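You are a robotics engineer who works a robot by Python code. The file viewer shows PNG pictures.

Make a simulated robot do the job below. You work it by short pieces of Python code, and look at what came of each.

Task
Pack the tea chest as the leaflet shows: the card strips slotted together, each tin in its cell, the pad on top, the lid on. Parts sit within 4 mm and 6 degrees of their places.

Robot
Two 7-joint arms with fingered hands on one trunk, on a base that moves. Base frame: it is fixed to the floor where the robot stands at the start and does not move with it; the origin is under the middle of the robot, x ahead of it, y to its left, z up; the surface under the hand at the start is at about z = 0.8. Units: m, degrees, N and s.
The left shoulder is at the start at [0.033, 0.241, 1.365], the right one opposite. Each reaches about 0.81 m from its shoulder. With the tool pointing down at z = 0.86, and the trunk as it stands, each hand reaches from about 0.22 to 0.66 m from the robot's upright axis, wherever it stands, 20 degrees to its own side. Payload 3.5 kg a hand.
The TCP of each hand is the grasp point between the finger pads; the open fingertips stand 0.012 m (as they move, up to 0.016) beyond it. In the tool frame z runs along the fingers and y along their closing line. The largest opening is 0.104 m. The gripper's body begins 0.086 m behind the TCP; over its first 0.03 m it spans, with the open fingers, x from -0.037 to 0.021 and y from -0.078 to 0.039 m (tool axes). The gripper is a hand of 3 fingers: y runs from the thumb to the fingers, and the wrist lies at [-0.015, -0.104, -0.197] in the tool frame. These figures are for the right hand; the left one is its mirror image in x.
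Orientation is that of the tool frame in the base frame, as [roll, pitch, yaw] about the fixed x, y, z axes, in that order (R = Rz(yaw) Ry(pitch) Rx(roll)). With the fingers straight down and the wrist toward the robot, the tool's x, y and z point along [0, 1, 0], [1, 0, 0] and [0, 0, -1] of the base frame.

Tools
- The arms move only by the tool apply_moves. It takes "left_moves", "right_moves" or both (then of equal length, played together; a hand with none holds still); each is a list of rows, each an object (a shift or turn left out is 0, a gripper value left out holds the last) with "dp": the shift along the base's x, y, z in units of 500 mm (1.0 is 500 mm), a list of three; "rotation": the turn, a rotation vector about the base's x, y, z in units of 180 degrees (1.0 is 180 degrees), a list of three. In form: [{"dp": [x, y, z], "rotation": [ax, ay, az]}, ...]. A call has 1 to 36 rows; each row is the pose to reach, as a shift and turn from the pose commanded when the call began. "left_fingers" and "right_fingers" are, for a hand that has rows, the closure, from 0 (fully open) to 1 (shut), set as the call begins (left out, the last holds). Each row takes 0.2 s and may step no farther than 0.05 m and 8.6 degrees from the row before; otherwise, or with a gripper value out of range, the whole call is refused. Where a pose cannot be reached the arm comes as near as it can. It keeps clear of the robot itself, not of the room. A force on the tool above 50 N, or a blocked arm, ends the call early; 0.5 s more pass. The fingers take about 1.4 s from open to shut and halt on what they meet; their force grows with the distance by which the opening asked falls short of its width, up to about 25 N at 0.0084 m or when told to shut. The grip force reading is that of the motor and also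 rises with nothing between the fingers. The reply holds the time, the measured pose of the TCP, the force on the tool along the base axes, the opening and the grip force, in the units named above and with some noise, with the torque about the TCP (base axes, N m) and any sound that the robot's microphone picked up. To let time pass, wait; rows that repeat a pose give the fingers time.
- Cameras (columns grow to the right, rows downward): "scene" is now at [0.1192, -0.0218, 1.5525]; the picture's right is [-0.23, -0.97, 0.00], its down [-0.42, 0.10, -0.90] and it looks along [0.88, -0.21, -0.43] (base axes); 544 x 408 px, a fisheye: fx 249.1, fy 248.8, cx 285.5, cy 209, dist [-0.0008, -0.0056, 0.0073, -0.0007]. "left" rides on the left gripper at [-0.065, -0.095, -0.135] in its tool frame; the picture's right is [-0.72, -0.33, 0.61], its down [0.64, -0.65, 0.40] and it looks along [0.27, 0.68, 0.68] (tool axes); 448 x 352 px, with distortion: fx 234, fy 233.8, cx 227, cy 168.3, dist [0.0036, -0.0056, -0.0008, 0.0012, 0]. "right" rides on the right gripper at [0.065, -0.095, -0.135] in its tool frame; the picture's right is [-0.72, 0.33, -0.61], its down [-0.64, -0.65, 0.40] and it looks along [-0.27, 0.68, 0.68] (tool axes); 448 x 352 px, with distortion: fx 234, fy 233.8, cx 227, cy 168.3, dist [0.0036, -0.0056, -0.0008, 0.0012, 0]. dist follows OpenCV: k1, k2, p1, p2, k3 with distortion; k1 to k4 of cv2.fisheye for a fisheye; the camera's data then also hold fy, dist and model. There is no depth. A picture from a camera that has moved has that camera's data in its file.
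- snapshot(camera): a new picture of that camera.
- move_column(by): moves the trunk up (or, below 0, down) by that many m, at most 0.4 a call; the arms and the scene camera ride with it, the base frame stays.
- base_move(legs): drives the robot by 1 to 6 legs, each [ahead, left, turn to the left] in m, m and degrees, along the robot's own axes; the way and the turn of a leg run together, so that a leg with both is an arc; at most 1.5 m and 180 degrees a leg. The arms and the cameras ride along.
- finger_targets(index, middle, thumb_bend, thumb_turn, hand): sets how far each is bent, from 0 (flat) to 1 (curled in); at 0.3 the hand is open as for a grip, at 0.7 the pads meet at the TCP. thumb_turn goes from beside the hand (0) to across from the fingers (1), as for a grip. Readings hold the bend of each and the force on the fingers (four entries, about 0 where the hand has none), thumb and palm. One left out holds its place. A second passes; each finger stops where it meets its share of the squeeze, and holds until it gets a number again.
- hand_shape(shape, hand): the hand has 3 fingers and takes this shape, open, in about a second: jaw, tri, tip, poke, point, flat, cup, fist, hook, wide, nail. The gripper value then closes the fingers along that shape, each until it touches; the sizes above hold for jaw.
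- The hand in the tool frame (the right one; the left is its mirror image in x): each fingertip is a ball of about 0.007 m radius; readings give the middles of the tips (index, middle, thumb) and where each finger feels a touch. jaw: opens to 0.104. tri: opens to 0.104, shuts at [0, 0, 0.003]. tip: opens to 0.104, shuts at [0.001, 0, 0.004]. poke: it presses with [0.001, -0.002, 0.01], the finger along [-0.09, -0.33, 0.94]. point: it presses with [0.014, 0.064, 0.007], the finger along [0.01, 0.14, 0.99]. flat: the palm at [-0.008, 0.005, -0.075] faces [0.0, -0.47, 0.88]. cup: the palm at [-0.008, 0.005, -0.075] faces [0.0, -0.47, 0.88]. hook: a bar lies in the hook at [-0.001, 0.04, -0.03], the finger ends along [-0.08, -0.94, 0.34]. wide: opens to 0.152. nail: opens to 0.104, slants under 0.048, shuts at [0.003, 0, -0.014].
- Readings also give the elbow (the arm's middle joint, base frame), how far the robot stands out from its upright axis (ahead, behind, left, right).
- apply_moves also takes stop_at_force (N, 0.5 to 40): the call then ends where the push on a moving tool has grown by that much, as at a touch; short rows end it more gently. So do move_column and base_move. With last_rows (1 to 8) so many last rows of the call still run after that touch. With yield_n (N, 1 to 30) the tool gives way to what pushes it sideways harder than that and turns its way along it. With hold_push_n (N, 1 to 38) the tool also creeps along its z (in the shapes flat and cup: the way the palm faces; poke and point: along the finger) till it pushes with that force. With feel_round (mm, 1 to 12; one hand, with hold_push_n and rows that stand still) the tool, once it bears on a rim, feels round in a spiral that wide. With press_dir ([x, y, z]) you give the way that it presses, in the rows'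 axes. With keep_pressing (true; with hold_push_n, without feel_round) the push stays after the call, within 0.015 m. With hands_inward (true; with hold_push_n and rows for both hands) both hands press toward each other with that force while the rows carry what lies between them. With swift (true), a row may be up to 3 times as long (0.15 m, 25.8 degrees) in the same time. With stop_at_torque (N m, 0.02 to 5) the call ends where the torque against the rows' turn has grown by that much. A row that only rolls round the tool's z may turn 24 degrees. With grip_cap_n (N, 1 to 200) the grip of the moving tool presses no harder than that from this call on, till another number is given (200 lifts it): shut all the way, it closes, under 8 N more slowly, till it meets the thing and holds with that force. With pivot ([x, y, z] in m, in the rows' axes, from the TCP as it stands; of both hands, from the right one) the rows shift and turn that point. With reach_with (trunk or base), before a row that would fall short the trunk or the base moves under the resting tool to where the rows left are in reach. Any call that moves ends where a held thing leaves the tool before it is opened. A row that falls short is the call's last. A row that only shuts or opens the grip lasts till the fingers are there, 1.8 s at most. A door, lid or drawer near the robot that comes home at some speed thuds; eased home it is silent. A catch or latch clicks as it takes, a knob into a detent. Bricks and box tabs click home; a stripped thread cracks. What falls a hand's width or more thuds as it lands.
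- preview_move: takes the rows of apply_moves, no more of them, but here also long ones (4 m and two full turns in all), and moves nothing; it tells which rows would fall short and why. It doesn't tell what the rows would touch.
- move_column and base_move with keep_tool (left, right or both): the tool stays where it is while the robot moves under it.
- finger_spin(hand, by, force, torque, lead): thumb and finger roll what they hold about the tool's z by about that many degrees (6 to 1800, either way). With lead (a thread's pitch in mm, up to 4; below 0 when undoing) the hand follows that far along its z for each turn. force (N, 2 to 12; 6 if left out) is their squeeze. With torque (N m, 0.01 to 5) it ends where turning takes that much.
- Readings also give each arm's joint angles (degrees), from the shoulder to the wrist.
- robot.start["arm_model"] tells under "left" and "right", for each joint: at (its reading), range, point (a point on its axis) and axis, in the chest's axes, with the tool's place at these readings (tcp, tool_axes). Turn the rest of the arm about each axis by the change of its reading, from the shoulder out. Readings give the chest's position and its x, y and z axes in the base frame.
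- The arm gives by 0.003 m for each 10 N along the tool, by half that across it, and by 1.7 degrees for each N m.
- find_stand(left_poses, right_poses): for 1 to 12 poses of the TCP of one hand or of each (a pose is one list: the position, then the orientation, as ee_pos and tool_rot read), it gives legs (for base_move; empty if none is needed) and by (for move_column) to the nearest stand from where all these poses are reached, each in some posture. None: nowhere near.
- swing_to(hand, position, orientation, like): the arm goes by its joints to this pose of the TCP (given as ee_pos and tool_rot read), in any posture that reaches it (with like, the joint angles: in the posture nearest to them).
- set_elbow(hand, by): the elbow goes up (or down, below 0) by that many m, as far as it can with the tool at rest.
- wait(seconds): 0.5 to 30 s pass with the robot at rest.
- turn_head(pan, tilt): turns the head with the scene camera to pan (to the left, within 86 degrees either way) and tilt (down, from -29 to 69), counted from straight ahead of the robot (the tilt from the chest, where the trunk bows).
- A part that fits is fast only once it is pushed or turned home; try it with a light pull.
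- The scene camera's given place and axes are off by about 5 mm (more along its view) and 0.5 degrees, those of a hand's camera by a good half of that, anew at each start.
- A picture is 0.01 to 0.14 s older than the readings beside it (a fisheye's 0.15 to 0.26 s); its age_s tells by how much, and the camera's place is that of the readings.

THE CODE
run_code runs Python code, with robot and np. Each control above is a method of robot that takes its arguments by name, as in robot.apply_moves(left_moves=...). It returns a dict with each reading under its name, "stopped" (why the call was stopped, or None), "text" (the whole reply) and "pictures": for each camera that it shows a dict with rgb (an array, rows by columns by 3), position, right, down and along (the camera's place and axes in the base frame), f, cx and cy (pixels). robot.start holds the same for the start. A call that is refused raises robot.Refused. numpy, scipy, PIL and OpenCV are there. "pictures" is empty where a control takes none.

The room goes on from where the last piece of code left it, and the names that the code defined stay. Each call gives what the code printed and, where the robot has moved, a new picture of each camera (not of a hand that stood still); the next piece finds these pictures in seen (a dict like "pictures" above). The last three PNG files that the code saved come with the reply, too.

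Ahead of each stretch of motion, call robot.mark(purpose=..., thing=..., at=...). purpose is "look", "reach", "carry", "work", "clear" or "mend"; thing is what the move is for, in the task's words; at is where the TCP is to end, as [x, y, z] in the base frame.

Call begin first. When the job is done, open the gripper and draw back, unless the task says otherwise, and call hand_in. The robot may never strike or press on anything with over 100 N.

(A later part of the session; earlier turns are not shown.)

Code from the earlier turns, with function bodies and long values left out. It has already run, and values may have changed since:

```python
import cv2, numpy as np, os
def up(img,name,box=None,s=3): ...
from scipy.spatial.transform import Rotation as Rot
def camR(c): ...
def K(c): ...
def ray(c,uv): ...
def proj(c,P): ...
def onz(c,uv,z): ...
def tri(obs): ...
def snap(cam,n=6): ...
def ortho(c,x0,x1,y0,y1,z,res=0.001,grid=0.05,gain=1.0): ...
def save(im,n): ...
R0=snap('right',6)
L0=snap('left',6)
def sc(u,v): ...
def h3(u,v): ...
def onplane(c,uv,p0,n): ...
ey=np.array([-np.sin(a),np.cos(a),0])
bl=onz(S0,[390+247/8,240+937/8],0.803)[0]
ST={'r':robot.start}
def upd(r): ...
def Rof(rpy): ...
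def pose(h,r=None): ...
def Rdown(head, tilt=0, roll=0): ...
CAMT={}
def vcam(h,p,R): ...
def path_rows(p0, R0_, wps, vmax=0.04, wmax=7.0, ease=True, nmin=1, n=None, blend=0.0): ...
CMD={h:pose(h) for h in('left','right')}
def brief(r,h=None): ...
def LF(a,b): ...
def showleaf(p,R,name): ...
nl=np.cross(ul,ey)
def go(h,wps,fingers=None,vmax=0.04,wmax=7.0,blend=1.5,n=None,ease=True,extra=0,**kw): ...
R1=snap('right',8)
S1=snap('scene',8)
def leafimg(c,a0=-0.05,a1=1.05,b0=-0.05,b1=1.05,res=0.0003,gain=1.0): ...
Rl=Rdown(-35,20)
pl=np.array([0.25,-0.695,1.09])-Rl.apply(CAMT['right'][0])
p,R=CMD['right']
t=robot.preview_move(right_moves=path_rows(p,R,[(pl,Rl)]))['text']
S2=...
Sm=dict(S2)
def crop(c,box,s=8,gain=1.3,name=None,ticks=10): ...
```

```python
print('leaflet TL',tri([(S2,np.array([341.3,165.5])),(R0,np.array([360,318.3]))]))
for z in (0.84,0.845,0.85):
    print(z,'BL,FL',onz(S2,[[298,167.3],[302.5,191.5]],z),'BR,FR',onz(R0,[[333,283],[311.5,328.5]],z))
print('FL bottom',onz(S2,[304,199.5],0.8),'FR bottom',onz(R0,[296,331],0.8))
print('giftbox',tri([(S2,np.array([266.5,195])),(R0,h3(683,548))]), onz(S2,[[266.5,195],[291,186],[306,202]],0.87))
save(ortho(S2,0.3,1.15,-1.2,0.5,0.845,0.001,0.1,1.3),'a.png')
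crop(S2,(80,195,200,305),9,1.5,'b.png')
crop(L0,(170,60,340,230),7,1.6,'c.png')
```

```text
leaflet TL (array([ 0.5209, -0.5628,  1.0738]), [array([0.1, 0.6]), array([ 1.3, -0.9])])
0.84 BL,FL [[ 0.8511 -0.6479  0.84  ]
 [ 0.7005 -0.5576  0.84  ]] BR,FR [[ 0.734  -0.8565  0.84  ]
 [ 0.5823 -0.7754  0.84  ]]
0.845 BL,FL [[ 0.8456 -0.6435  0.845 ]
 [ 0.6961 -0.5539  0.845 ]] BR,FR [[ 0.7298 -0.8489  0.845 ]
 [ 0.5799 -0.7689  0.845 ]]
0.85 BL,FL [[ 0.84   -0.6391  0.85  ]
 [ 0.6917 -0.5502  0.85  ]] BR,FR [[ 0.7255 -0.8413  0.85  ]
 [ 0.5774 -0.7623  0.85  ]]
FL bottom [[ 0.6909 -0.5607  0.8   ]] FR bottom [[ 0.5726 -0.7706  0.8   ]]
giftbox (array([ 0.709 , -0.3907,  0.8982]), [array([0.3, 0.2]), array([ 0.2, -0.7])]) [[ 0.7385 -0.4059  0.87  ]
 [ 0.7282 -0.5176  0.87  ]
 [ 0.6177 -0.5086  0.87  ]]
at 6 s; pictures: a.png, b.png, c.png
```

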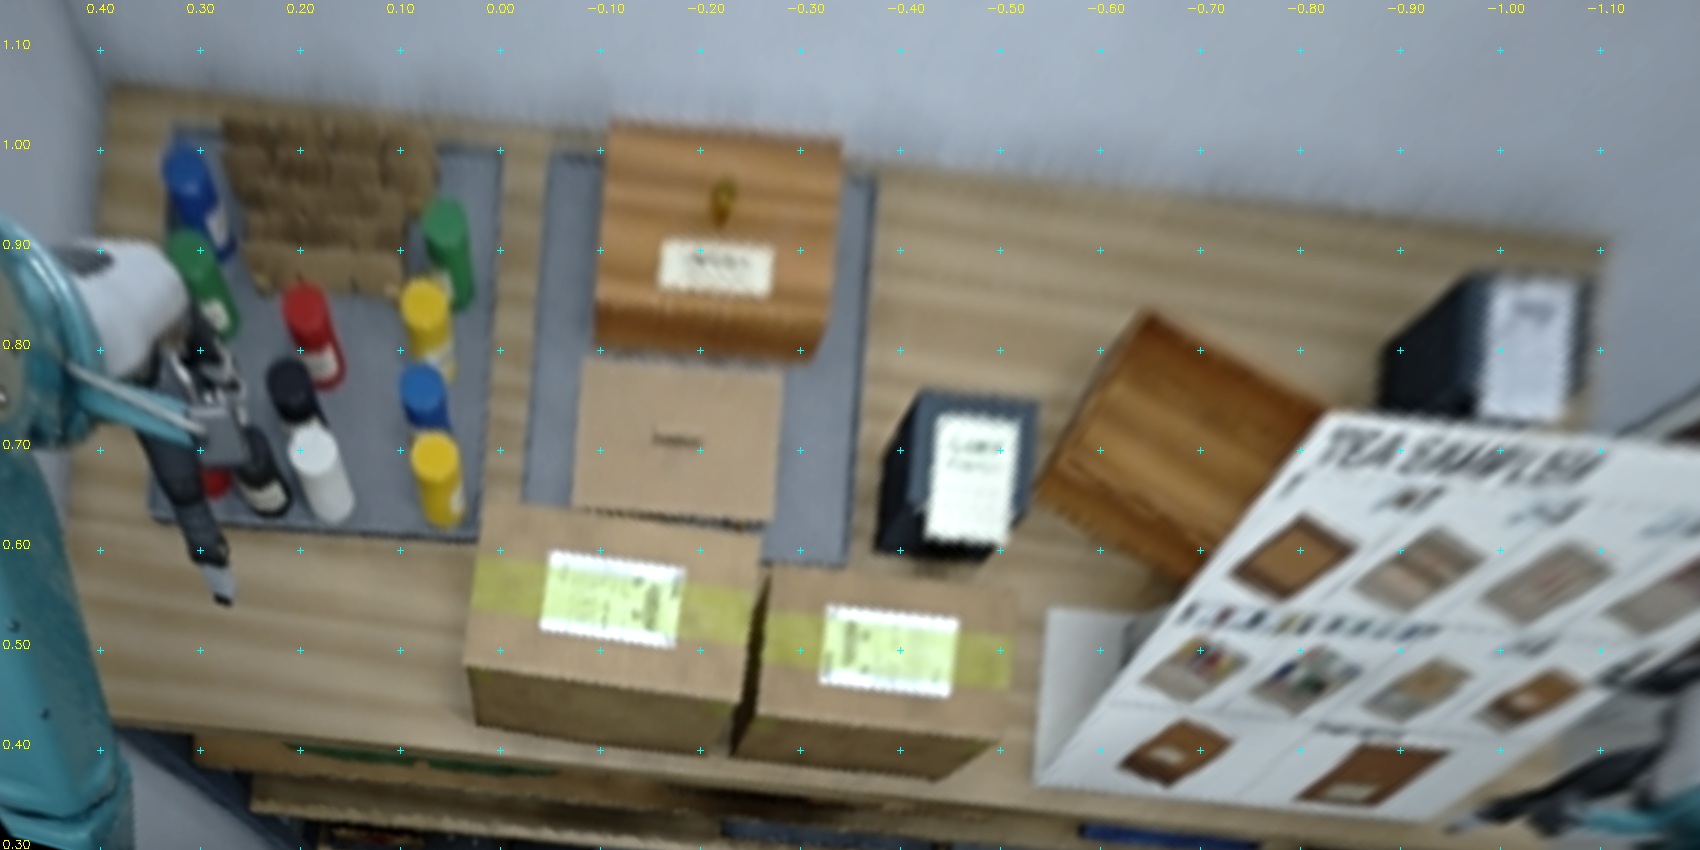

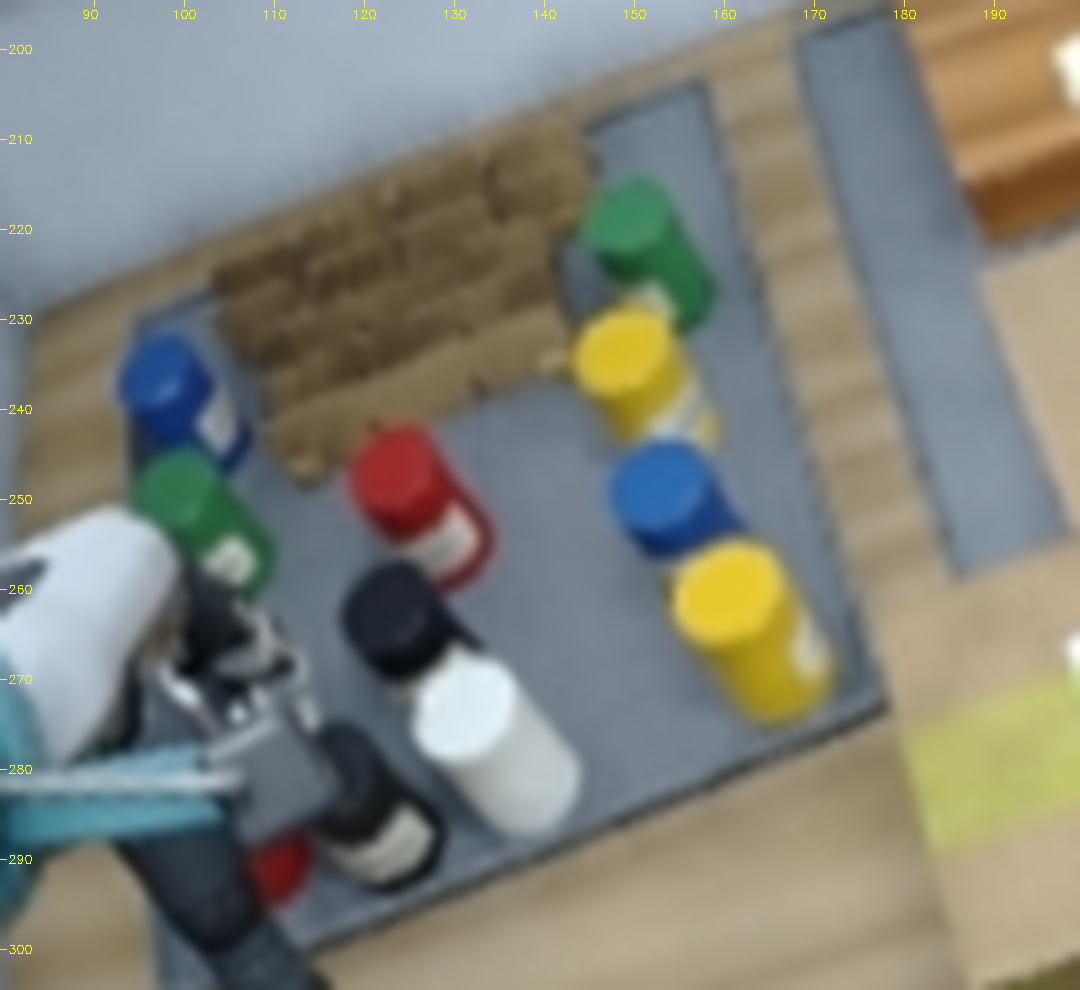

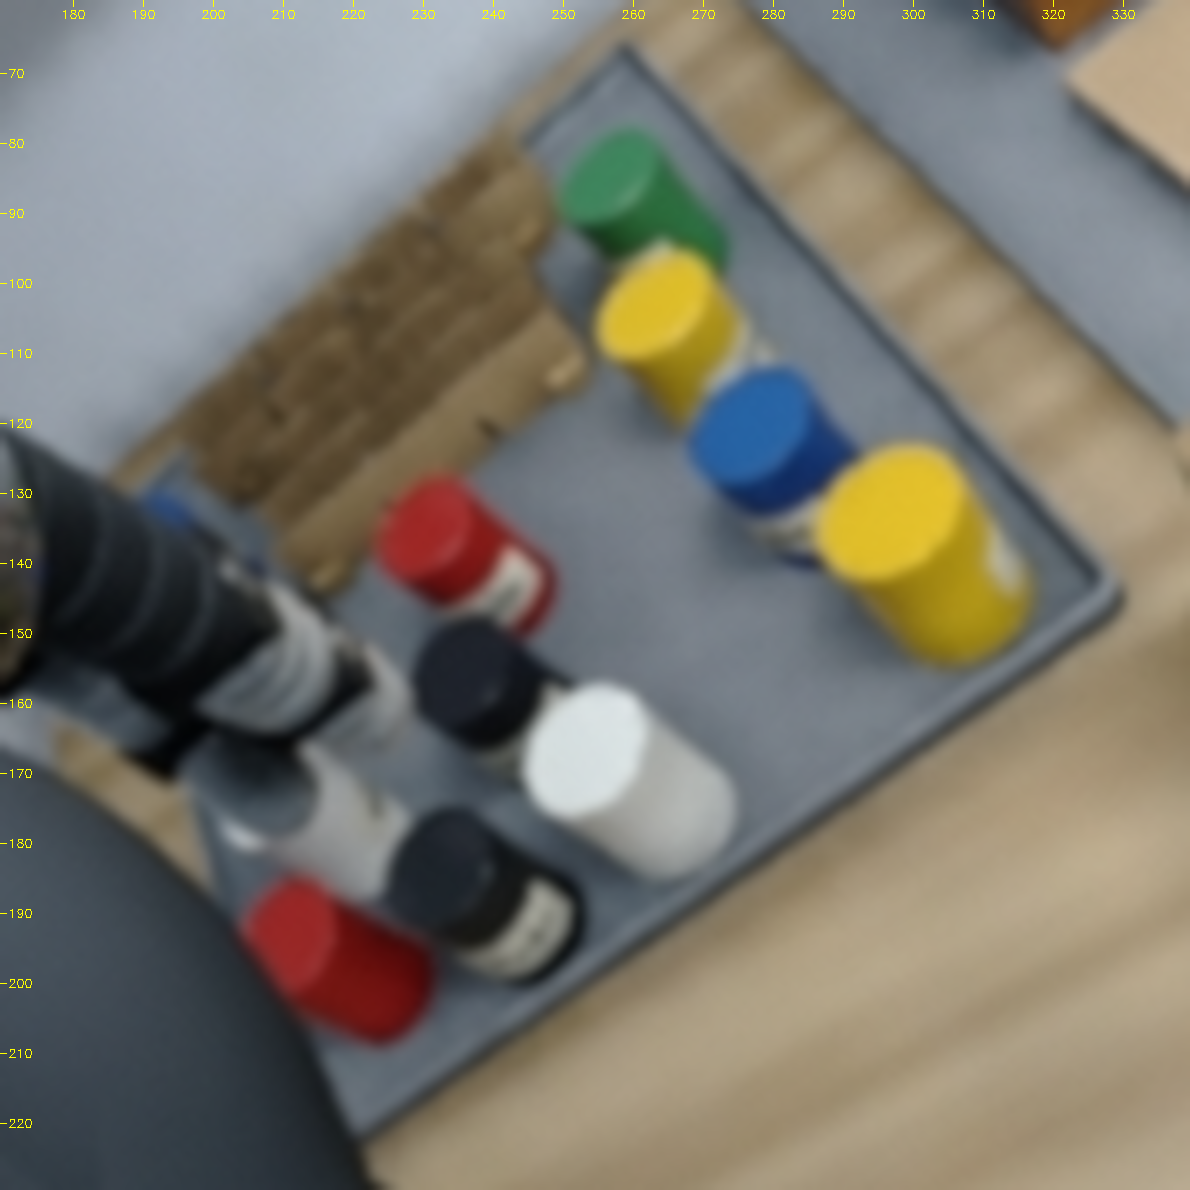

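```python
def P6(p,R): return list(map(float,p))+list(map(float,R.as_euler('xyz',degrees=True)))
CC=np.array([0.713,-0.704]); CH=-29.5
def CW(u,v,z):  # u: toward the back of the chest, v: to its left
    a=np.radians(CH); return np.array([CC[0]+u*np.cos(a)-v*np.sin(a),CC[1]+u*np.sin(a)+v*np.cos(a),z])
strips=[P6([1.01,0.17,0.835],Rdown(-4.5)),P6([0.89,0.18,0.835],Rdown(-4.5)),P6([1.0,0.17,0.95],Rdown(-4.5))]
longs=[P6(CW(u,0,0.835),Rdown(CH)) for u in(-.028,.028)]
shorts=[P6(CW(0,v,0.835),Rdown(CH-90)) for v in(-.056,.056)]
for nm,ps in [('strips',strips),('longs',longs),('shorts',shorts),('chest',longs+shorts),('all',strips+longs+shorts),('strips+longs',strips+longs)]:
    print(nm,robot.find_stand(left_poses=ps)['text'])
```

```text
strips legs: [[0.225, 0.15, 0.0], [0.0, 0.0, -30.0]]
by: -0.3
longs legs: [[0.15, -0.6, 0.0], [0.0, 0.0, -15.0]]
by: -0.2
shorts legs: [[0.15, -0.375, 0.0], [0.0, 0.0, -60.0]]
by: -0.3
chest legs: [[0.15, -0.375, 0.0], [0.0, 0.0, -60.0]]
by: -0.3
all legs: None
by: None
strips+longs legs: None
by: None
at 6 s; pictures: scene
```

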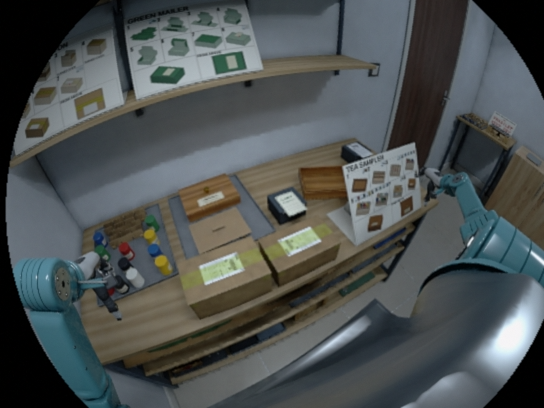

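```python
for z in (0,0.3): print(z,onz(S2,[[190,405],[250,380],[300,350],[340,322],[372,303],[410,315]],z))
print('bench edge',onz(S2,[[98,362],[200,328],[300,283],[400,222]],0.8))
crop(S2,(60,200,460,408),4,1.8,'a.png',20)
```

```text
0 [[ 0.3596  0.4312  0.    ]
 [ 0.329   0.0355  0.    ]
 [ 0.3233 -0.3125  0.    ]
 [ 0.3184 -0.6244  0.    ]
 [ 0.28   -0.8857  0.    ]
 [ 0.0292 -1.0305  0.    ]]
0.3 [[ 0.3075  0.3368  0.3   ]
 [ 0.2829  0.0191  0.3   ]
 [ 0.2784 -0.2604  0.3   ]
 [ 0.2744 -0.5108  0.3   ]
 [ 0.2436 -0.7207  0.3   ]
 [ 0.0422 -0.8369  0.3   ]]
bench edge [[ 0.4628  0.4296  0.8   ]
 [ 0.4192  0.0406  0.8   ]
 [ 0.3833 -0.3066  0.8   ]
 [ 0.3507 -0.8121  0.8   ]]
at 6 s; pictures: a.png
```

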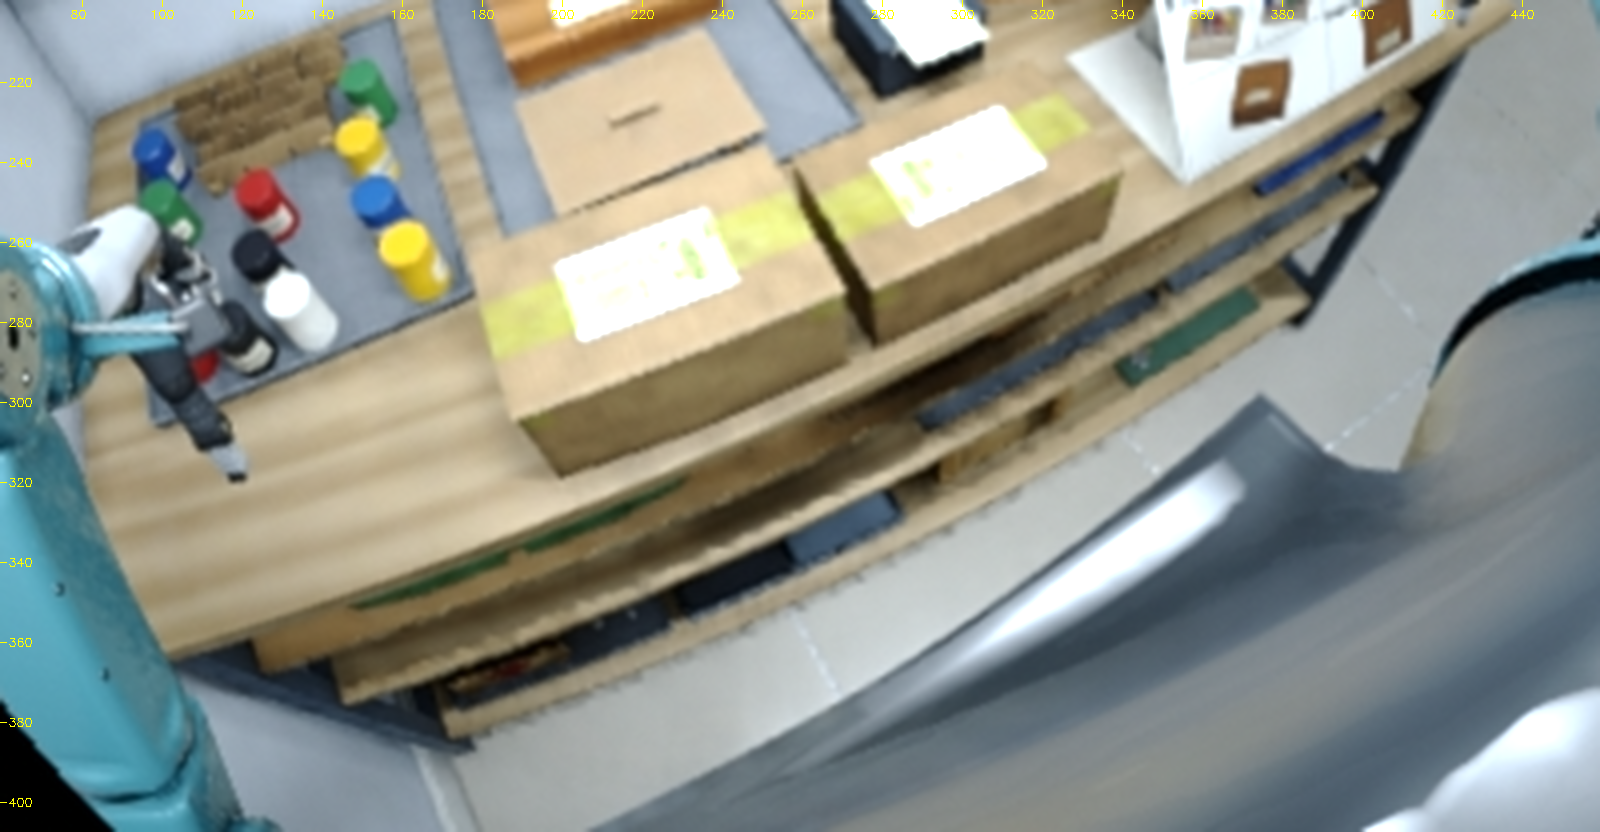

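```python
p,R=CMD['right']
wps=[(np.array([0.20,-0.65,0.93]),Rdown(-10,5)),(np.array([0.08,-0.43,0.80]),Rdown(25,-10))]
t=robot.preview_move(right_moves=path_rows(p,R,wps,blend=3))['text']; print(t)
if t.startswith('every'):
    robot.mark(purpose='clear',thing='leaflet',at=wps[-1][0].tolist())
    r=go('right',wps,blend=3); print(r['text'])
    R3=snap('right',4)
    save(cv2.resize(R3['rgb'],None,fx=3,fy=3,interpolation=cv2.INTER_CUBIC),'a.png')
```

```text
every row is in reach
right fingertips at the last pose, as now bent (base frame): [[0.129, -0.4, 0.787], [0.137, -0.415, 0.786], [0.027, -0.454, 0.808]]
time_s: 9.8
left_ee_pos: [0.4262, 0.148, 1.1264]
left_tool_rot: [180.0, 0.1, 90.0]
left_ft_force: [0.4, 0.6, 0.0]
left_torque: [0.0, 0.03, -0.03]
left_grip_width: 0.1037
left_finger_force: 0.1
left_shape: jaw
left_bend: [0.3, 0.3, 0.3, 0.97]
left_finger forces: [0.0, 0.0, 0.1, 0.0, 0.1, 0.1]
left_fingertips: [[-0.0063, 0.0579, 0.0033], [0.0109, 0.0586, 0.004], [-0.0007, -0.0588, 0.0024]]
left_joint angles: [26.2, 4.9, -20.1, 128.8, 0.1, -115.0, 20.8]
left_elbow: [0.1804, 0.2552, 1.0986]
right_ee_pos: [0.0799, -0.4283, 0.7993]
right_tool_rot: [-170.1, 0.2, 115.0]
right_ft_force: [0.0, -0.7, 0.5]
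right_torque: [-0.03, -0.05, -0.02]
right_grip_width: 0.1036
right_finger_force: 0.0
right_shape: jaw
right_bend: [0.3, 0.3, 0.3, 0.97]
right_finger forces: [0.1, 0.0, 0.0, 0.1, 0.0, 0.0]
right_fingertips: [[0.0066, 0.0576, 0.0029], [-0.0113, 0.0584, 0.0038], [0.0001, -0.0585, 0.0015]]
right_joint angles: [-53.4, 26.2, 22.1, 98.6, 72.9, -38.1, -66.3]
right_elbow: [-0.1684, -0.3847, 1.1952]
right joints allow a turn about the tool's z of: [50.0, -250.0]
trunk travel left (down, up): [-0.46, 0.295]
robot x, y, heading: [0.0025, -0.003, -0.2]
stands out: [0.503, 0.241, 0.318, 0.528]
chest position: [0.0128, 0.0011, 1.3642]
chest axes: [[0.9994, 0.0, -0.0355], [0.0, 1.0, 0.0], [0.0355, 0.0, 0.9994]]
head pan, tilt: [-34.9, 44.9]
at 10 s; pictures: scene, right, a.png
```

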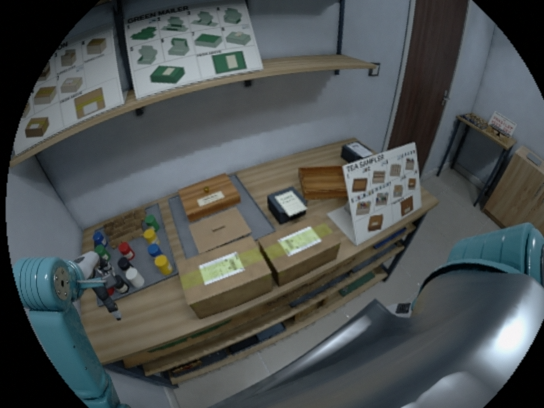

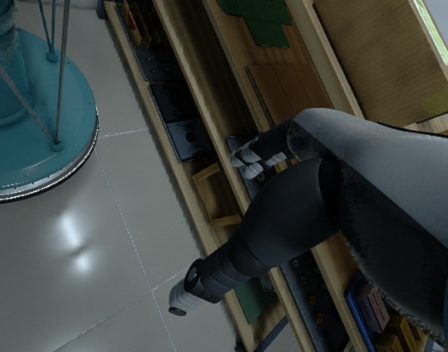

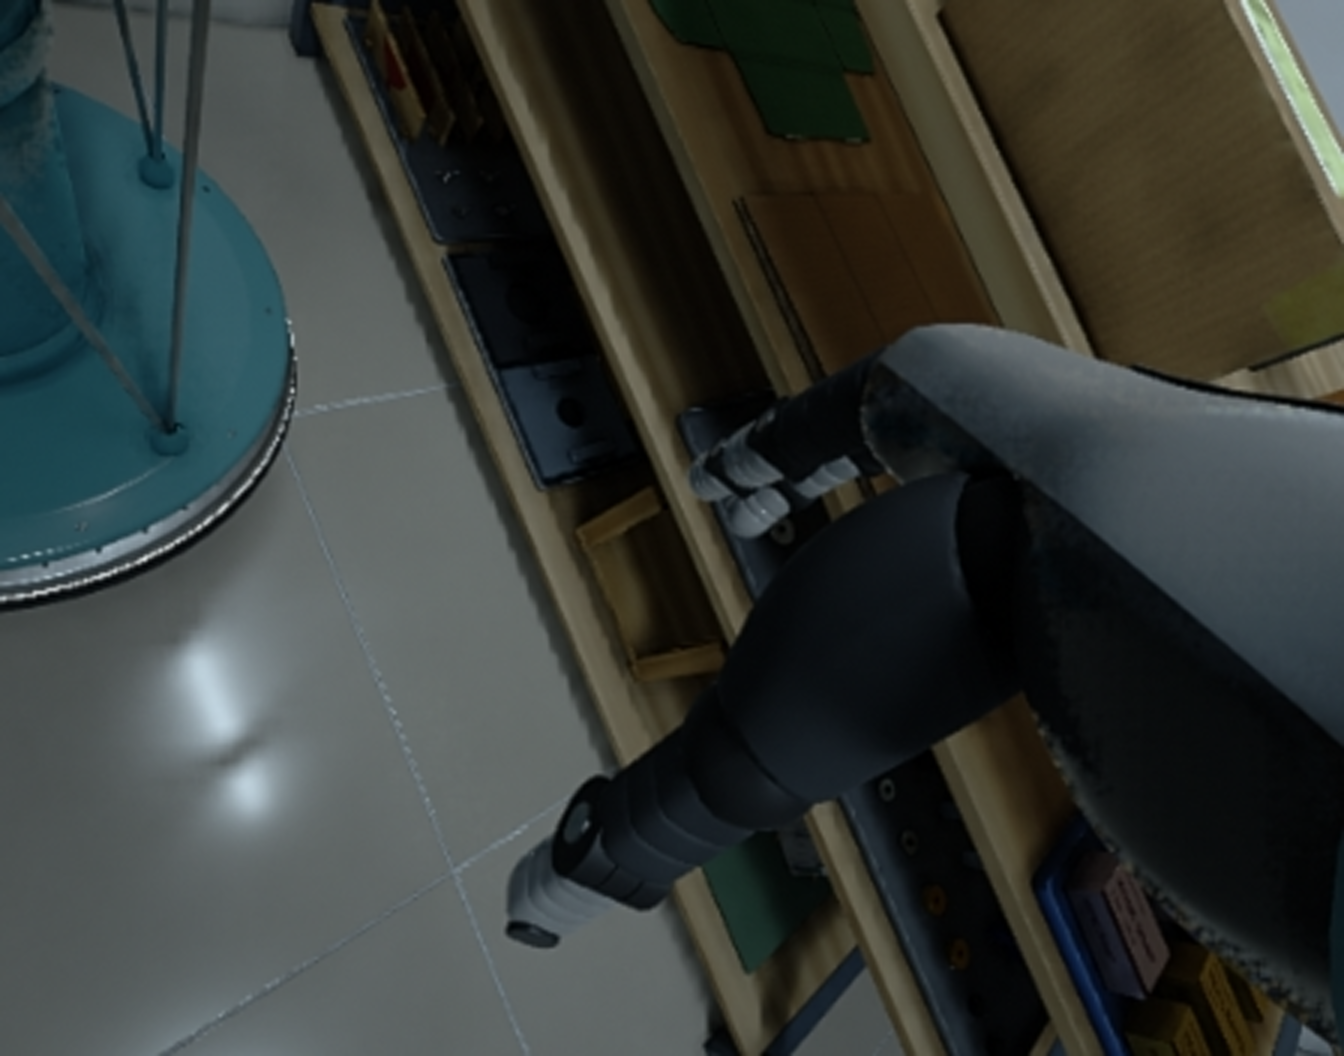

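```python
print('low shelf L',tri([(S2,np.array([170,383.])),(R3,h3(312,10))]))
print('low shelf R',tri([(S2,np.array([387,275.])),(R3,h3(742,1060))]))
for z in (0.08,0.12,0.16): print(z,onz(R3,[h3(330,55),h3(560,610),h3(730,1030)],z), onz(S2,[[171,384],[280,343],[386,276]],z))
print('base',onz(R3,[h3(297,380),h3(180,545),h3(0,605)],0.12))
print('top edge',onz(R3,[h3(880,0),h3(1075,365)],0.8))
AM=robot.start['arm_model']
def fk(h,q):
    m=AM[h]; Rr=np.eye(3); t=np.zeros(3); pts=[];axs=[]
    for i in range(7):
        p=np.array(m['point'][i]); a=np.array(m['axis'][i]); a=a/np.linalg.norm(a)
        pts.append(Rr@p+t); axs.append(Rr@a)
        Ri=Rot.from_rotvec(a*np.radians(q[i]-m['at'][i])).as_matrix()
        t=Rr@(p-Ri@p)+t; Rr=Rr@Ri
    T=np.array(m['tool_axes']).T
    return Rr@np.array(m['tcp'])+t,Rr@T,np.array(pts),np.array(axs)
r=ST['r']; Cx=np.array(r['chest axes']).T; Cp=np.array(r['chest position'])
for h in('left','right'):
    p,Rm,pts,axs=fk(h,r[h+'_joint angles']); print(Cp+Cx@p,r[h+'_ee_pos'],Rot.from_matrix(Cx@Rm).as_euler('xyz',degrees=True),Cp+Cx@pts[3],Cp+Cx@pts[5])
```

```text
low shelf L (array([0.5119, 0.4604, 0.0699]), [array([0. , 0.6]), array([1.1, 0.3])])
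low shelf R (array([ 0.3622, -1.1389, -0.0018]), [array([-0.,  0.]), array([0.1, 0.1])])
0.08 [[ 0.4936  0.38    0.08  ]
 [ 0.4036 -0.4571  0.08  ]
 [ 0.3349 -1.0351  0.08  ]] [[ 0.5046  0.4523  0.08  ]
 [ 0.4119 -0.2311  0.08  ]
 [ 0.3472 -1.069   0.08  ]]
0.12 [[ 0.4702  0.3439  0.12  ]
 [ 0.3844 -0.4544  0.12  ]
 [ 0.3188 -1.0058  0.12  ]] [[ 0.4933  0.4384  0.12  ]
 [ 0.4031 -0.226   0.12  ]
 [ 0.3403 -1.0407  0.12  ]]
0.16 [[ 0.4468  0.3079  0.16  ]
 [ 0.3652 -0.4518  0.16  ]
 [ 0.3028 -0.9765  0.16  ]] [[ 0.4819  0.4245  0.16  ]
 [ 0.3943 -0.221   0.16  ]
 [ 0.3333 -1.0124  0.16  ]]
base [[ 0.2327 -0.0772  0.12  ]
 [ 0.059  -0.2094  0.12  ]
 [-0.0783 -0.205   0.12  ]]
top edge [[ 0.359  -0.2316  0.8   ]
 [ 0.3626 -0.4341  0.8   ]]
[0.4276 0.1489 1.1248] [0.4262, 0.148, 1.1264] [179.9229   0.062   90.0633] [0.1807 0.2576 1.0996] [0.3229 0.1641 1.3218]
[ 0.0806 -0.4283  0.7983] [0.0799, -0.4283, 0.7993] [-170.1932    0.1595  115.0431] [-0.171  -0.3823  1.1908] [ 0.0239 -0.4708  1.0105]
at 10 s; pictures: none, as the robot has not moved
```

```python
from scipy.optimize import least_squares
RNG=np.array(AM['left']['range'])
def chest_pose(bx,by,hd,zc):
    Rz=Rot.from_euler('z',hd,degrees=True).as_matrix()
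    return np.array([bx,by,zc])+Rz@np.array([0.0125,0,0]), Rz@Rot.from_euler('y',2.03,degrees=True).as_matrix()
def armpts(q,cp,h='left'):
    p,Rm,pts,axs=fk(h,q); return cp[0]+cp[1]@p,cp[1]@Rm,cp[0]+pts@cp[1].T
def ik(p,R,cp,q0,elb=None,h='left',w=1e-4):
    Rm_=R.as_matrix()
    def f(q):
        pp,Rm,pts=armpts(q,cp,h)
        e=[(pp-p)*10,Rot.from_matrix(Rm@Rm_.T).as_rotvec()*2,(q-q0)*w]
        if elb is not None: e.append([(pts[3][2]-elb)*0.3])
        return np.concatenate(e)
    s=least_squares(f,np.clip(q0,RNG[:,0]+.1,RNG[:,1]-.1),bounds=(RNG[:,0],RNG[:,1]))
    pp,Rm,pts=armpts(s.x,cp,h)
    return s.x,np.linalg.norm(pp-p),np.degrees(Rot.from_matrix(Rm@Rm_.T).magnitude()),pts
LTL=np.array([0.521,-0.563,1.074]); LBL=np.array([0.384,-0.56,0.803]); LW=0.425
def dleaf(P):
    P=np.atleast_2d(P); u=(LTL-LBL); H=np.linalg.norm(u); u=u/H; w=-ey-( -ey@u)*u; w/=np.linalg.norm(w)
    a=np.clip((P-LBL)@u,0,H); b=np.clip((P-LBL)@w,0,LW)
    return np.linalg.norm(P-(LBL+np.outer(a,u)+np.outer(b,w)),axis=1)
def seg(a,b,n=15): return np.linspace(a,b,n)
def clear(p,R,pts):
    cam=p+R.apply([-0.065,-0.095,-0.135])
    return dict(up=dleaf(seg(pts[1],pts[3])).min().round(3),fore=dleaf(seg(pts[3],pts[5])).min().round(3),wr=dleaf(pts[5])[0].round(3),cam=dleaf(cam)[0].round(3))
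q0=np.array([30,60,-20,80,0,-60,0.])
for zc in (1.12,1.17,1.22):
  cp=chest_pose(0.14,0.06,-60,zc)
  for nm,p,R in [('long',np.array([1.01,0.17,0.835]),Rdown(-4.5)),('longup',np.array([1.0,0.17,0.92]),Rdown(-4.5)),('carry',np.array([0.75,0.05,1.0]),Rdown(-10)),('tin',np.array([0.68,0.2,0.855]),Rdown(-20))]:
    q,e,ea,pts=ik(p,R,cp,q0,elb=zc-0.05); print(zc,nm,q.round(0),round(e,4),round(ea,1),pts[3])
for by in (-0.25,-0.33,-0.4):
  cp=chest_pose(0.14+0.085*by,by,-60,1.17)
  for nm,p,R in [('longF',CW(-.028,0,0.835),Rdown(CH)),('longFup',CW(-.028,0,0.88),Rdown(CH)),('shortR',CW(0,-.056,0.835),Rdown(CH-90)),('shortL',CW(0,.056,0.835),Rdown(CH-90)),('tinBR',CW(.056,-.084,0.855),Rdown(CH-45))]:
    for el in (1.07,1.17):
      q,e,ea,pts=ik(p,R,cp,q0,elb=el); print(by,nm,q.round(0),round(e,4),round(ea,1),pts[3],{k:float(v) for k,v in clear(p,R,pts).items()})
```

```text
1.12 long [ 11.  80.  -9.  49.  69. -49.  23.] 0.0 0.0 [0.6395 0.2678 1.0667]
1.12 longup [  3.  78.  23.  59.  54. -68.  20.] 0.0 0.0 [0.6351 0.2772 1.0655]
1.12 carry [ -33.   73.   63.  129.   58. -106.   62.] 0.0 0.0 [0.6075 0.3228 1.0592]
1.12 tin [-66.  26.  72. 140.  53. -67.  30.] 0.0 0.0 [0.3812 0.4356 1.0138]
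1.17 long [ 28.  79. -40.  43.  79. -38.  22.] 0.0 0.0 [0.6445 0.2514 1.1097]
1.17 longup [ -6.  79.  18.  57.  61. -57.  24.] 0.0 0.0 [0.6321 0.2835 1.1154]
1.17 carry [-48.  70.  65. 131.  54. -95.  66.] 0.0 0.0 [0.5924 0.3427 1.1102]
1.17 tin [-66.  25.  61. 136.  44. -59.  31.] 0.0 0.0 [0.376  0.4337 1.058 ]
1.22 long [ 44.  72. -69.  30.  98. -29.  13.] 0.0001 0.0 [0.6492 0.2171 1.1385]
1.22 longup [ -1.  80.  -2.  54.  69. -46.  27.] 0.0 0.0 [0.635  0.278  1.1669]
1.22 carry [-55.  69.  60. 131.  47. -86.  71.] 0.0 0.0 [0.584  0.3526 1.1611]
1.22 tin [  99.  143. -131.  131.   27.  -41.   56.] 0.0 0.0 [0.4255 0.445  1.1714]
-0.25 longF [ 68.  20. -65.  48.  31. -66.  62.] 0.0 0.0 [ 0.5486 -0.3532  1.0621] {'up': 0.212, 'fore': 0.077, 'wr': 0.098, 'cam': 0.104}
-0.25 longF [  92.   18. -129.   48.   76.  -47.   79.] 0.0 0.0 [ 0.5508 -0.3778  1.1504] {'up': 0.203, 'fore': 0.07, 'wr': 0.098, 'cam': 0.104}
-0.25 longFup [ 68.  20. -54.  53.  25. -75.  57.] 0.0 0.0 [ 0.5513 -0.3513  1.064 ] {'up': 0.214, 'fore': 0.071, 'wr': 0.088, 'cam': 0.083}
-0.25 longFup [  92.   23. -112.   53.   66.  -57.   76.] 0.0 0.0 [ 0.5688 -0.3598  1.1568] {'up': 0.225, 'fore': 0.079, 'wr': 0.088, 'cam': 0.083}
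-0.25 shortR [ 74.  10. -22.  11.  60. -57. -76.] 0.0427 11.8 [ 0.5235 -0.3912  1.0996] {'up': 0.174, 'fore': 0.107, 'wr': 0.176, 'cam': 0.19}
-0.25 shortR [ 74.  10. -22.  11.  59. -57. -76.] 0.0427 11.8 [ 0.5235 -0.3913  1.0999] {'up': 0.174, 'fore': 0.107, 'wr': 0.176, 'cam': 0.19}
-0.25 shortL [ 73.  18. -10.  11.  52. -68. -84.] 0.0247 7.4 [ 0.5616 -0.3562  1.1002] {'up': 0.212, 'fore': 0.181, 'wr': 0.246, 'cam': 0.235}
-0.25 shortL [ 73.  18. -10.  11.  52. -68. -84.] 0.0247 7.4 [ 0.5616 -0.3564  1.1008] {'up': 0.212, 'fore': 0.18, 'wr': 0.246, 'cam': 0.235}
-0.25 tinBR [ 75.   6. -29.  11.  40. -37. -19.] 0.0494 10.6 [ 0.5053 -0.4053  1.1036] {'up': 0.161, 'fore': 0.073, 'wr': 0.142, 'cam': 0.149}
-0.25 tinBR [ 75.   6. -28.  11.  39. -37. -19.] 0.0494 10.6 [ 0.5052 -0.4054  1.1038] {'up': 0.161, 'fore': 0.073, 'wr': 0.142, 'cam': 0.149}
-0.33 longF [ 65.  40. -72.  76.  35. -71.  72.] 0.0 0.0 [ 0.5984 -0.3476  1.0638] {'up': 0.229, 'fore': 0.09, 'wr': 0.098, 'cam': 0.104}
-0.33 longF [  93.   38. -119.   76.   55.  -55.   91.] 0.0 0.0 [ 0.6059 -0.376   1.1589] {'up': 0.222, 'fore': 0.085, 'wr': 0.098, 'cam': 0.104}
-0.33 longFup [ 64.  40. -62.  80.  34. -79.  67.] 0.0 0.0 [ 0.5994 -0.3461  1.0648] {'up': 0.231, 'fore': 0.083, 'wr': 0.088, 'cam': 0.083}
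-0.33 longFup [  92.   42. -108.   80.   54.  -63.   84.] 0.0 0.0 [ 0.6142 -0.3586  1.1605] {'up': 0.241, 'fore': 0.088, 'wr': 0.088, 'cam': 0.083}
-0.33 shortR [ 73.  14.  -4.  11.  45. -69. -81.] 0.0143 4.3 [ 0.5395 -0.4515  1.0991] {'up': 0.116, 'fore': 0.091, 'wr': 0.215, 'cam': 0.19}
-0.33 shortR [ 73.  13.  -2.  11.  43. -69. -81.] 0.0143 4.3 [ 0.5396 -0.4517  1.1   ] {'up': 0.116, 'fore': 0.091, 'wr': 0.215, 'cam': 0.19}
-0.33 shortL [ 71.  23.   5.  12.  41. -79. -90.] 0.004 1.2 [ 0.5761 -0.4089  1.0977] {'up': 0.165, 'fore': 0.158, 'wr': 0.28, 'cam': 0.235}
-0.33 shortL [ 72.  23.   6.  11.  39. -79. -90.] 0.004 1.2 [ 0.5766 -0.4094  1.1007] {'up': 0.166, 'fore': 0.158, 'wr': 0.28, 'cam': 0.235}
-0.33 tinBR [ 75.   9.  -9.  12.  28. -47. -29.] 0.0117 3.0 [ 0.5212 -0.4698  1.1069] {'up': 0.099, 'fore': 0.061, 'wr': 0.18, 'cam': 0.149}
-0.33 tinBR [ 75.   9.  -8.  11.  27. -47. -29.] 0.0117 2.9 [ 0.5211 -0.4701  1.1079] {'up': 0.099, 'fore': 0.061, 'wr': 0.18, 'cam': 0.149}
-0.4 longF [ 58.  53. -68.  93.  34. -73.  74.] 0.0 0.0 [ 0.6119 -0.3477  1.0642] {'up': 0.226, 'fore': 0.093, 'wr': 0.098, 'cam': 0.104}
-0.4 longF [  93.   52. -118.   93.   47.  -58.   93.] 0.0 0.0 [ 0.6253 -0.377   1.1593] {'up': 0.223, 'fore': 0.09, 'wr': 0.098, 'cam': 0.104}
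-0.4 longFup [ 57.  53. -58.  96.  36. -80.  69.] 0.0 0.0 [ 0.6125 -0.3461  1.0653] {'up': 0.228, 'fore': 0.086, 'wr': 0.088, 'cam': 0.083}
-0.4 longFup [  92.   55. -107.   96.   49.  -65.   86.] 0.0 0.0 [ 0.6289 -0.3594  1.1602] {'up': 0.236, 'fore': 0.088, 'wr': 0.088, 'cam': 0.083}
-0.4 shortR [ 63.  29. -36.  35.  79. -75. -71.] 0.0 0.0 [ 0.5696 -0.4568  1.0578] {'up': 0.118, 'fore': 0.108, 'wr': 0.24, 'cam': 0.19}
-0.4 shortR [  86.   34. -119.   35.  155.  -55.  -82.] 0.0001 0.0 [ 0.5883 -0.4614  1.1273] {'up': 0.133, 'fore': 0.121, 'wr': 0.239, 'cam': 0.19}
-0.4 shortL [ 58.  45. -41.  43.  94. -77. -76.] 0.0 0.0 [ 0.6037 -0.3794  1.0595] {'up': 0.199, 'fore': 0.191, 'wr': 0.287, 'cam': 0.235}
-0.4 shortL [  87.   49. -118.   44.  153.  -58.  -89.] 0.0 0.0 [ 0.6206 -0.3886  1.1359] {'up': 0.206, 'fore': 0.198, 'wr': 0.287, 'cam': 0.235}
-0.4 tinBR [ 65.  31. -49.  46.  62. -55. -10.] 0.0 0.0 [ 0.5733 -0.4544  1.0626] {'up': 0.121, 'fore': 0.099, 'wr': 0.196, 'cam': 0.149}
-0.4 tinBR [  90.   34. -117.   46.  115.  -32.   -9.] 0.0 0.0 [ 0.5891 -0.464   1.1458] {'up': 0.14, 'fore': 0.116, 'wr': 0.196, 'cam': 0.149}
at 10 s; pictures: none, as the robot has not moved
```

```python
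def base_now():
    r=ST['r']; ax=np.array(r['chest axes'][0]); hd=np.degrees(np.arctan2(ax[1],ax[0]))
    c=np.array(r['chest position']); return np.array([c[0]-0.0125*np.cos(np.radians(hd)),c[1]-0.0125*np.sin(np.radians(hd)),hd])
def leg_to(x,y,hd,frm=None):
    b=base_now() if frm is None else frm; a=np.radians(b[2]); d=np.array([x-b[0],y-b[1]])
    d=np.array([[np.cos(a),np.sin(a)],[-np.sin(a),np.cos(a)]])@d; th=np.radians(hd-b[2])
    if abs(th)>1e-3:
        V=np.array([[np.sin(th),-(1-np.cos(th))],[1-np.cos(th),np.sin(th)]])/th; d=np.linalg.solve(V,d)
    return [float(d[0]),float(d[1]),float(np.degrees(th))]
def resync():
    for h in('left','right'): CMD[h]=pose(h)
lg=leg_to(0.135,0.0,-60); print(lg)
robot.mark(purpose='reach',thing='long card strip',at=[0.48,-0.29,1.126])
r=upd(robot.base_move(legs=[lg])); resync(); print(r['text']); print(base_now())
r=upd(robot.turn_head(pan=62,tilt=45))
S3=snap('scene',8)
save(ortho(S3,0.4,1.15,-0.5,0.5,0.805,0.0007,0.1,1.3),'a.png')
```

```text
[0.12273534583433272, 0.06953116542276203, -59.99999999999999]
time_s: 12.8
left_ee_pos: [0.4772, -0.2951, 1.1259]
left_tool_rot: [179.9, 0.0, 30.2]
left_ft_force: [0.4, -0.3, -0.7]
left_torque: [0.0, -0.02, -0.02]
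left_grip_width: 0.1037
left_finger_force: 0.0
left_shape: jaw
left_bend: [0.3, 0.3, 0.3, 0.97]
left_finger forces: [0.0, 0.0, 0.1, 0.0, 0.0, 0.0]
left_fingertips: [[-0.0063, 0.0579, 0.0033], [0.0109, 0.0586, 0.004], [-0.0007, -0.0588, 0.0024]]
left_joint angles: [26.2, 4.9, -20.2, 128.8, 0.1, -115.1, 20.8]
left_elbow: [0.4485, -0.0263, 1.1023]
right_ee_pos: [-0.1958, -0.2867, 0.7995]
right_tool_rot: [-170.2, 0.1, 55.4]
right_ft_force: [-0.1, -0.2, 0.3]
right_torque: [-0.03, -0.02, -0.02]
right_grip_width: 0.1036
right_finger_force: 0.1
right_shape: jaw
right_bend: [0.3, 0.3, 0.3, 0.97]
right_finger forces: [0.0, 0.1, 0.1, 0.1, 0.1, 0.0]
right_fingertips: [[0.0066, 0.0576, 0.0029], [-0.0113, 0.0584, 0.0038], [0.0001, -0.0585, 0.0015]]
right_joint angles: [-53.4, 26.2, 22.1, 98.6, 72.9, -38.1, -66.3]
right_elbow: [-0.282, -0.0444, 1.1925]
trunk travel left (down, up): [-0.459, 0.295]
robot x, y, heading: [0.1358, -0.0042, -59.5]
stands out: [0.503, 0.241, 0.318, 0.528]
chest position: [0.142, -0.0111, 1.3649]
chest axes: [[0.5045, -0.8627, -0.0353], [0.8632, 0.5049, 0.0001], [0.0178, -0.0305, 0.9994]]
head pan, tilt: [-34.9, 44.9]
[  0.1357  -0.0003 -59.6812]
at 15 s; pictures: scene, right, left, a.png
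```

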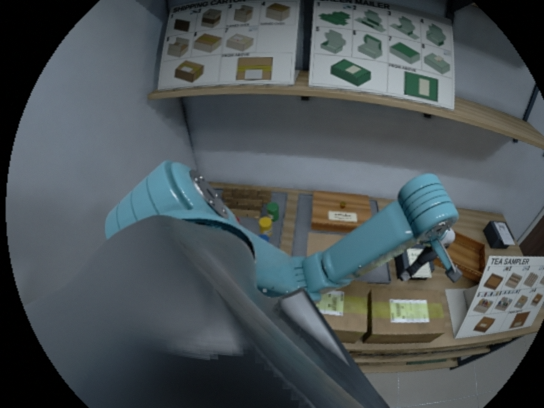

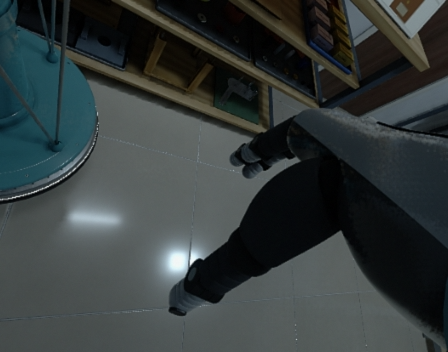

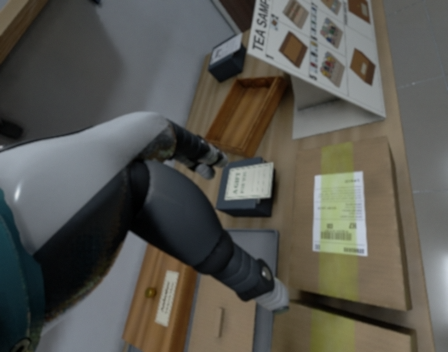

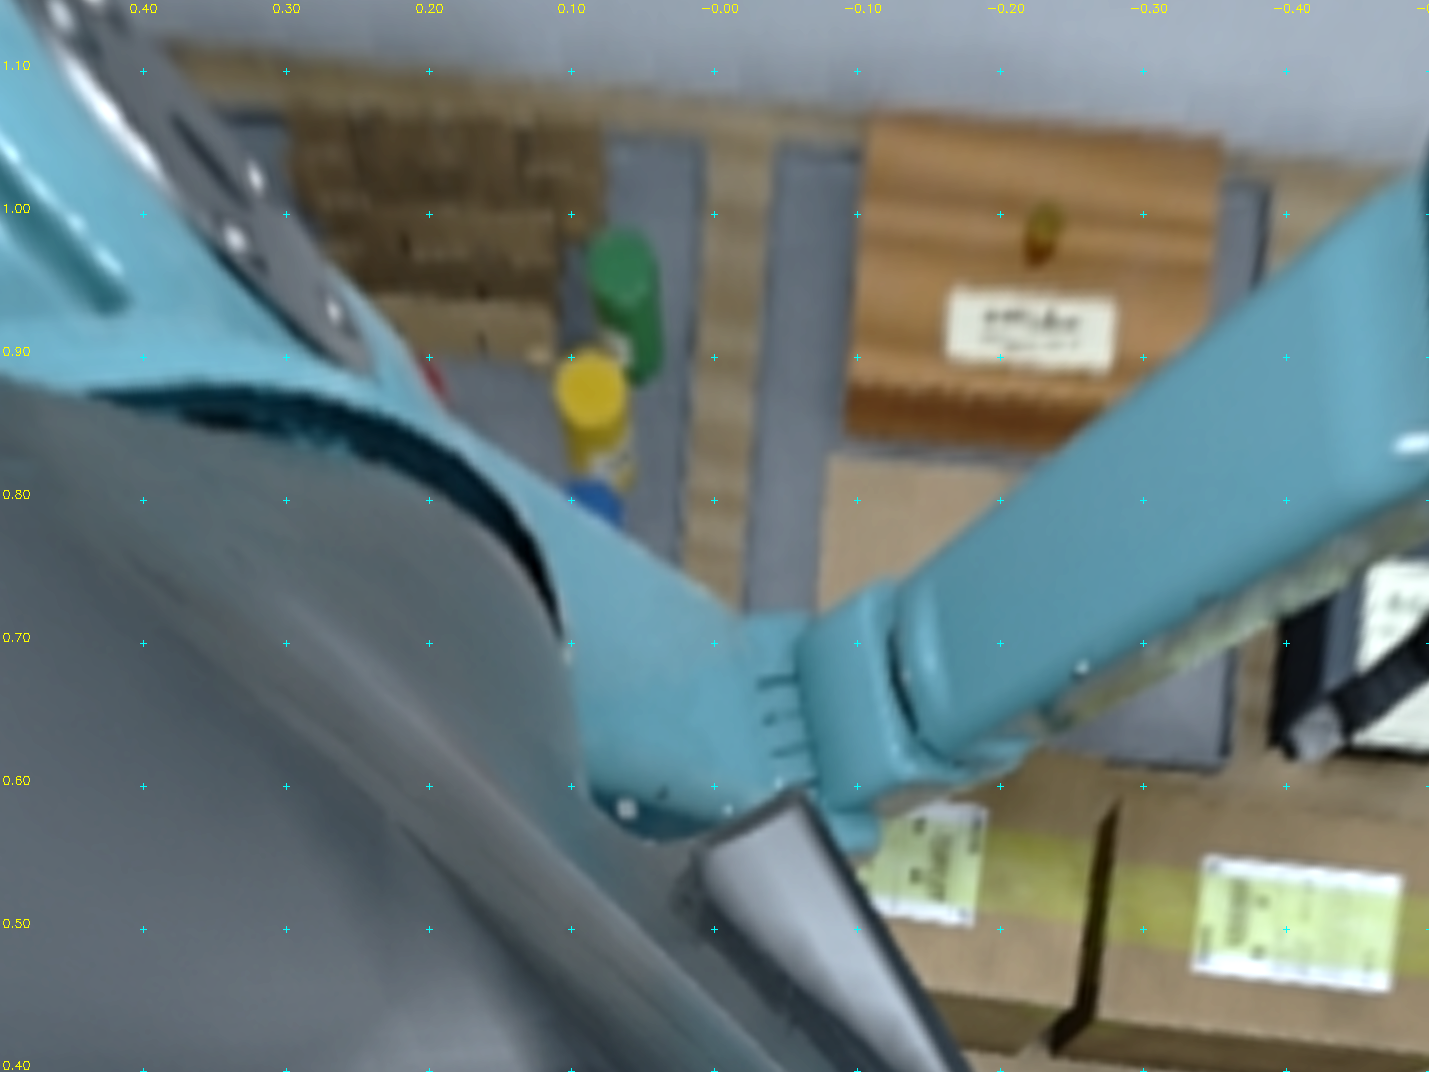

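```python
def lsnap(n=8):
    c=snap('left',n); c['tcp']=pose('left'); c['rd']=ST['r']; return c
L1=lsnap()
p,R=CMD['left']
wps=[(np.array([0.62,-0.12,1.08]),Rdown(-35)),(np.array([0.73,0.17,1.03]),Rdown(0))]
t=robot.preview_move(left_moves=path_rows(p,R,wps,blend=3))['text']; print(t)
if t.startswith('every'):
    robot.mark(purpose='reach',thing='long card strip',at=wps[-1][0].tolist())
    r=go('left',wps,blend=3,fingers=0.8); print(r['text'])
    L2=lsnap()
    crop(L2,(0,0,448,352),3,1.3,'a.png',20)
```

```text
every row is in reach
left fingertips at the last pose, as now bent (base frame): [[0.789, 0.164, 1.026], [0.79, 0.181, 1.025], [0.672, 0.17, 1.027]]
time_s: 18.7
left_ee_pos: [0.7312, 0.1707, 1.0281]
left_tool_rot: [-179.8, 0.0, 90.1]
left_ft_force: [-1.2, -0.4, -0.4]
left_torque: [0.05, -0.01, -0.02]
left_grip_width: 0.0207
left_finger_force: 0.1
left_shape: jaw
left_bend: [0.62, 0.62, 0.62, 1.0]
left_finger forces: [0.0, 0.0, 0.1, 0.0, 0.0, 0.0]
left_fingertips: [[-0.0061, 0.0169, 0.0039], [0.0109, 0.0166, 0.0042], [-0.0006, -0.0188, 0.0027]]
left_joint angles: [-30.0, 16.1, 63.8, 125.9, 27.2, -82.9, 20.2]
left_elbow: [0.3814, 0.2676, 1.116]
right_ee_pos: [-0.1957, -0.2869, 0.7995]
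right_tool_rot: [-170.2, 0.1, 55.4]
right_ft_force: [0.8, 0.1, 0.5]
right_torque: [0.0, 0.01, 0.02]
right_grip_width: 0.1036
right_finger_force: 0.1
right_shape: jaw
right_bend: [0.3, 0.3, 0.3, 0.97]
right_finger forces: [0.0, 0.0, 0.1, 0.0, 0.0, 0.0]
right_fingertips: [[0.0066, 0.0576, 0.0029], [-0.0113, 0.0584, 0.0038], [0.0001, -0.0585, 0.0015]]
right_joint angles: [-53.5, 26.2, 22.2, 98.7, 72.9, -38.1, -66.2]
right_elbow: [-0.282, -0.0444, 1.1925]
left joints allow a turn about the tool's z of: [220.0, -230.0]
trunk travel left (down, up): [-0.459, 0.295]
robot x, y, heading: [0.1359, -0.0042, -59.5]
stands out: [0.24, 0.241, 0.659, 0.528]
chest position: [0.1423, -0.0115, 1.3647]
chest axes: [[0.5043, -0.8628, -0.0357], [0.8633, 0.5047, 0.0001], [0.018, -0.0309, 0.9994]]
head pan, tilt: [62.0, 44.9]
at 19 s; pictures: scene, left, a.png
```

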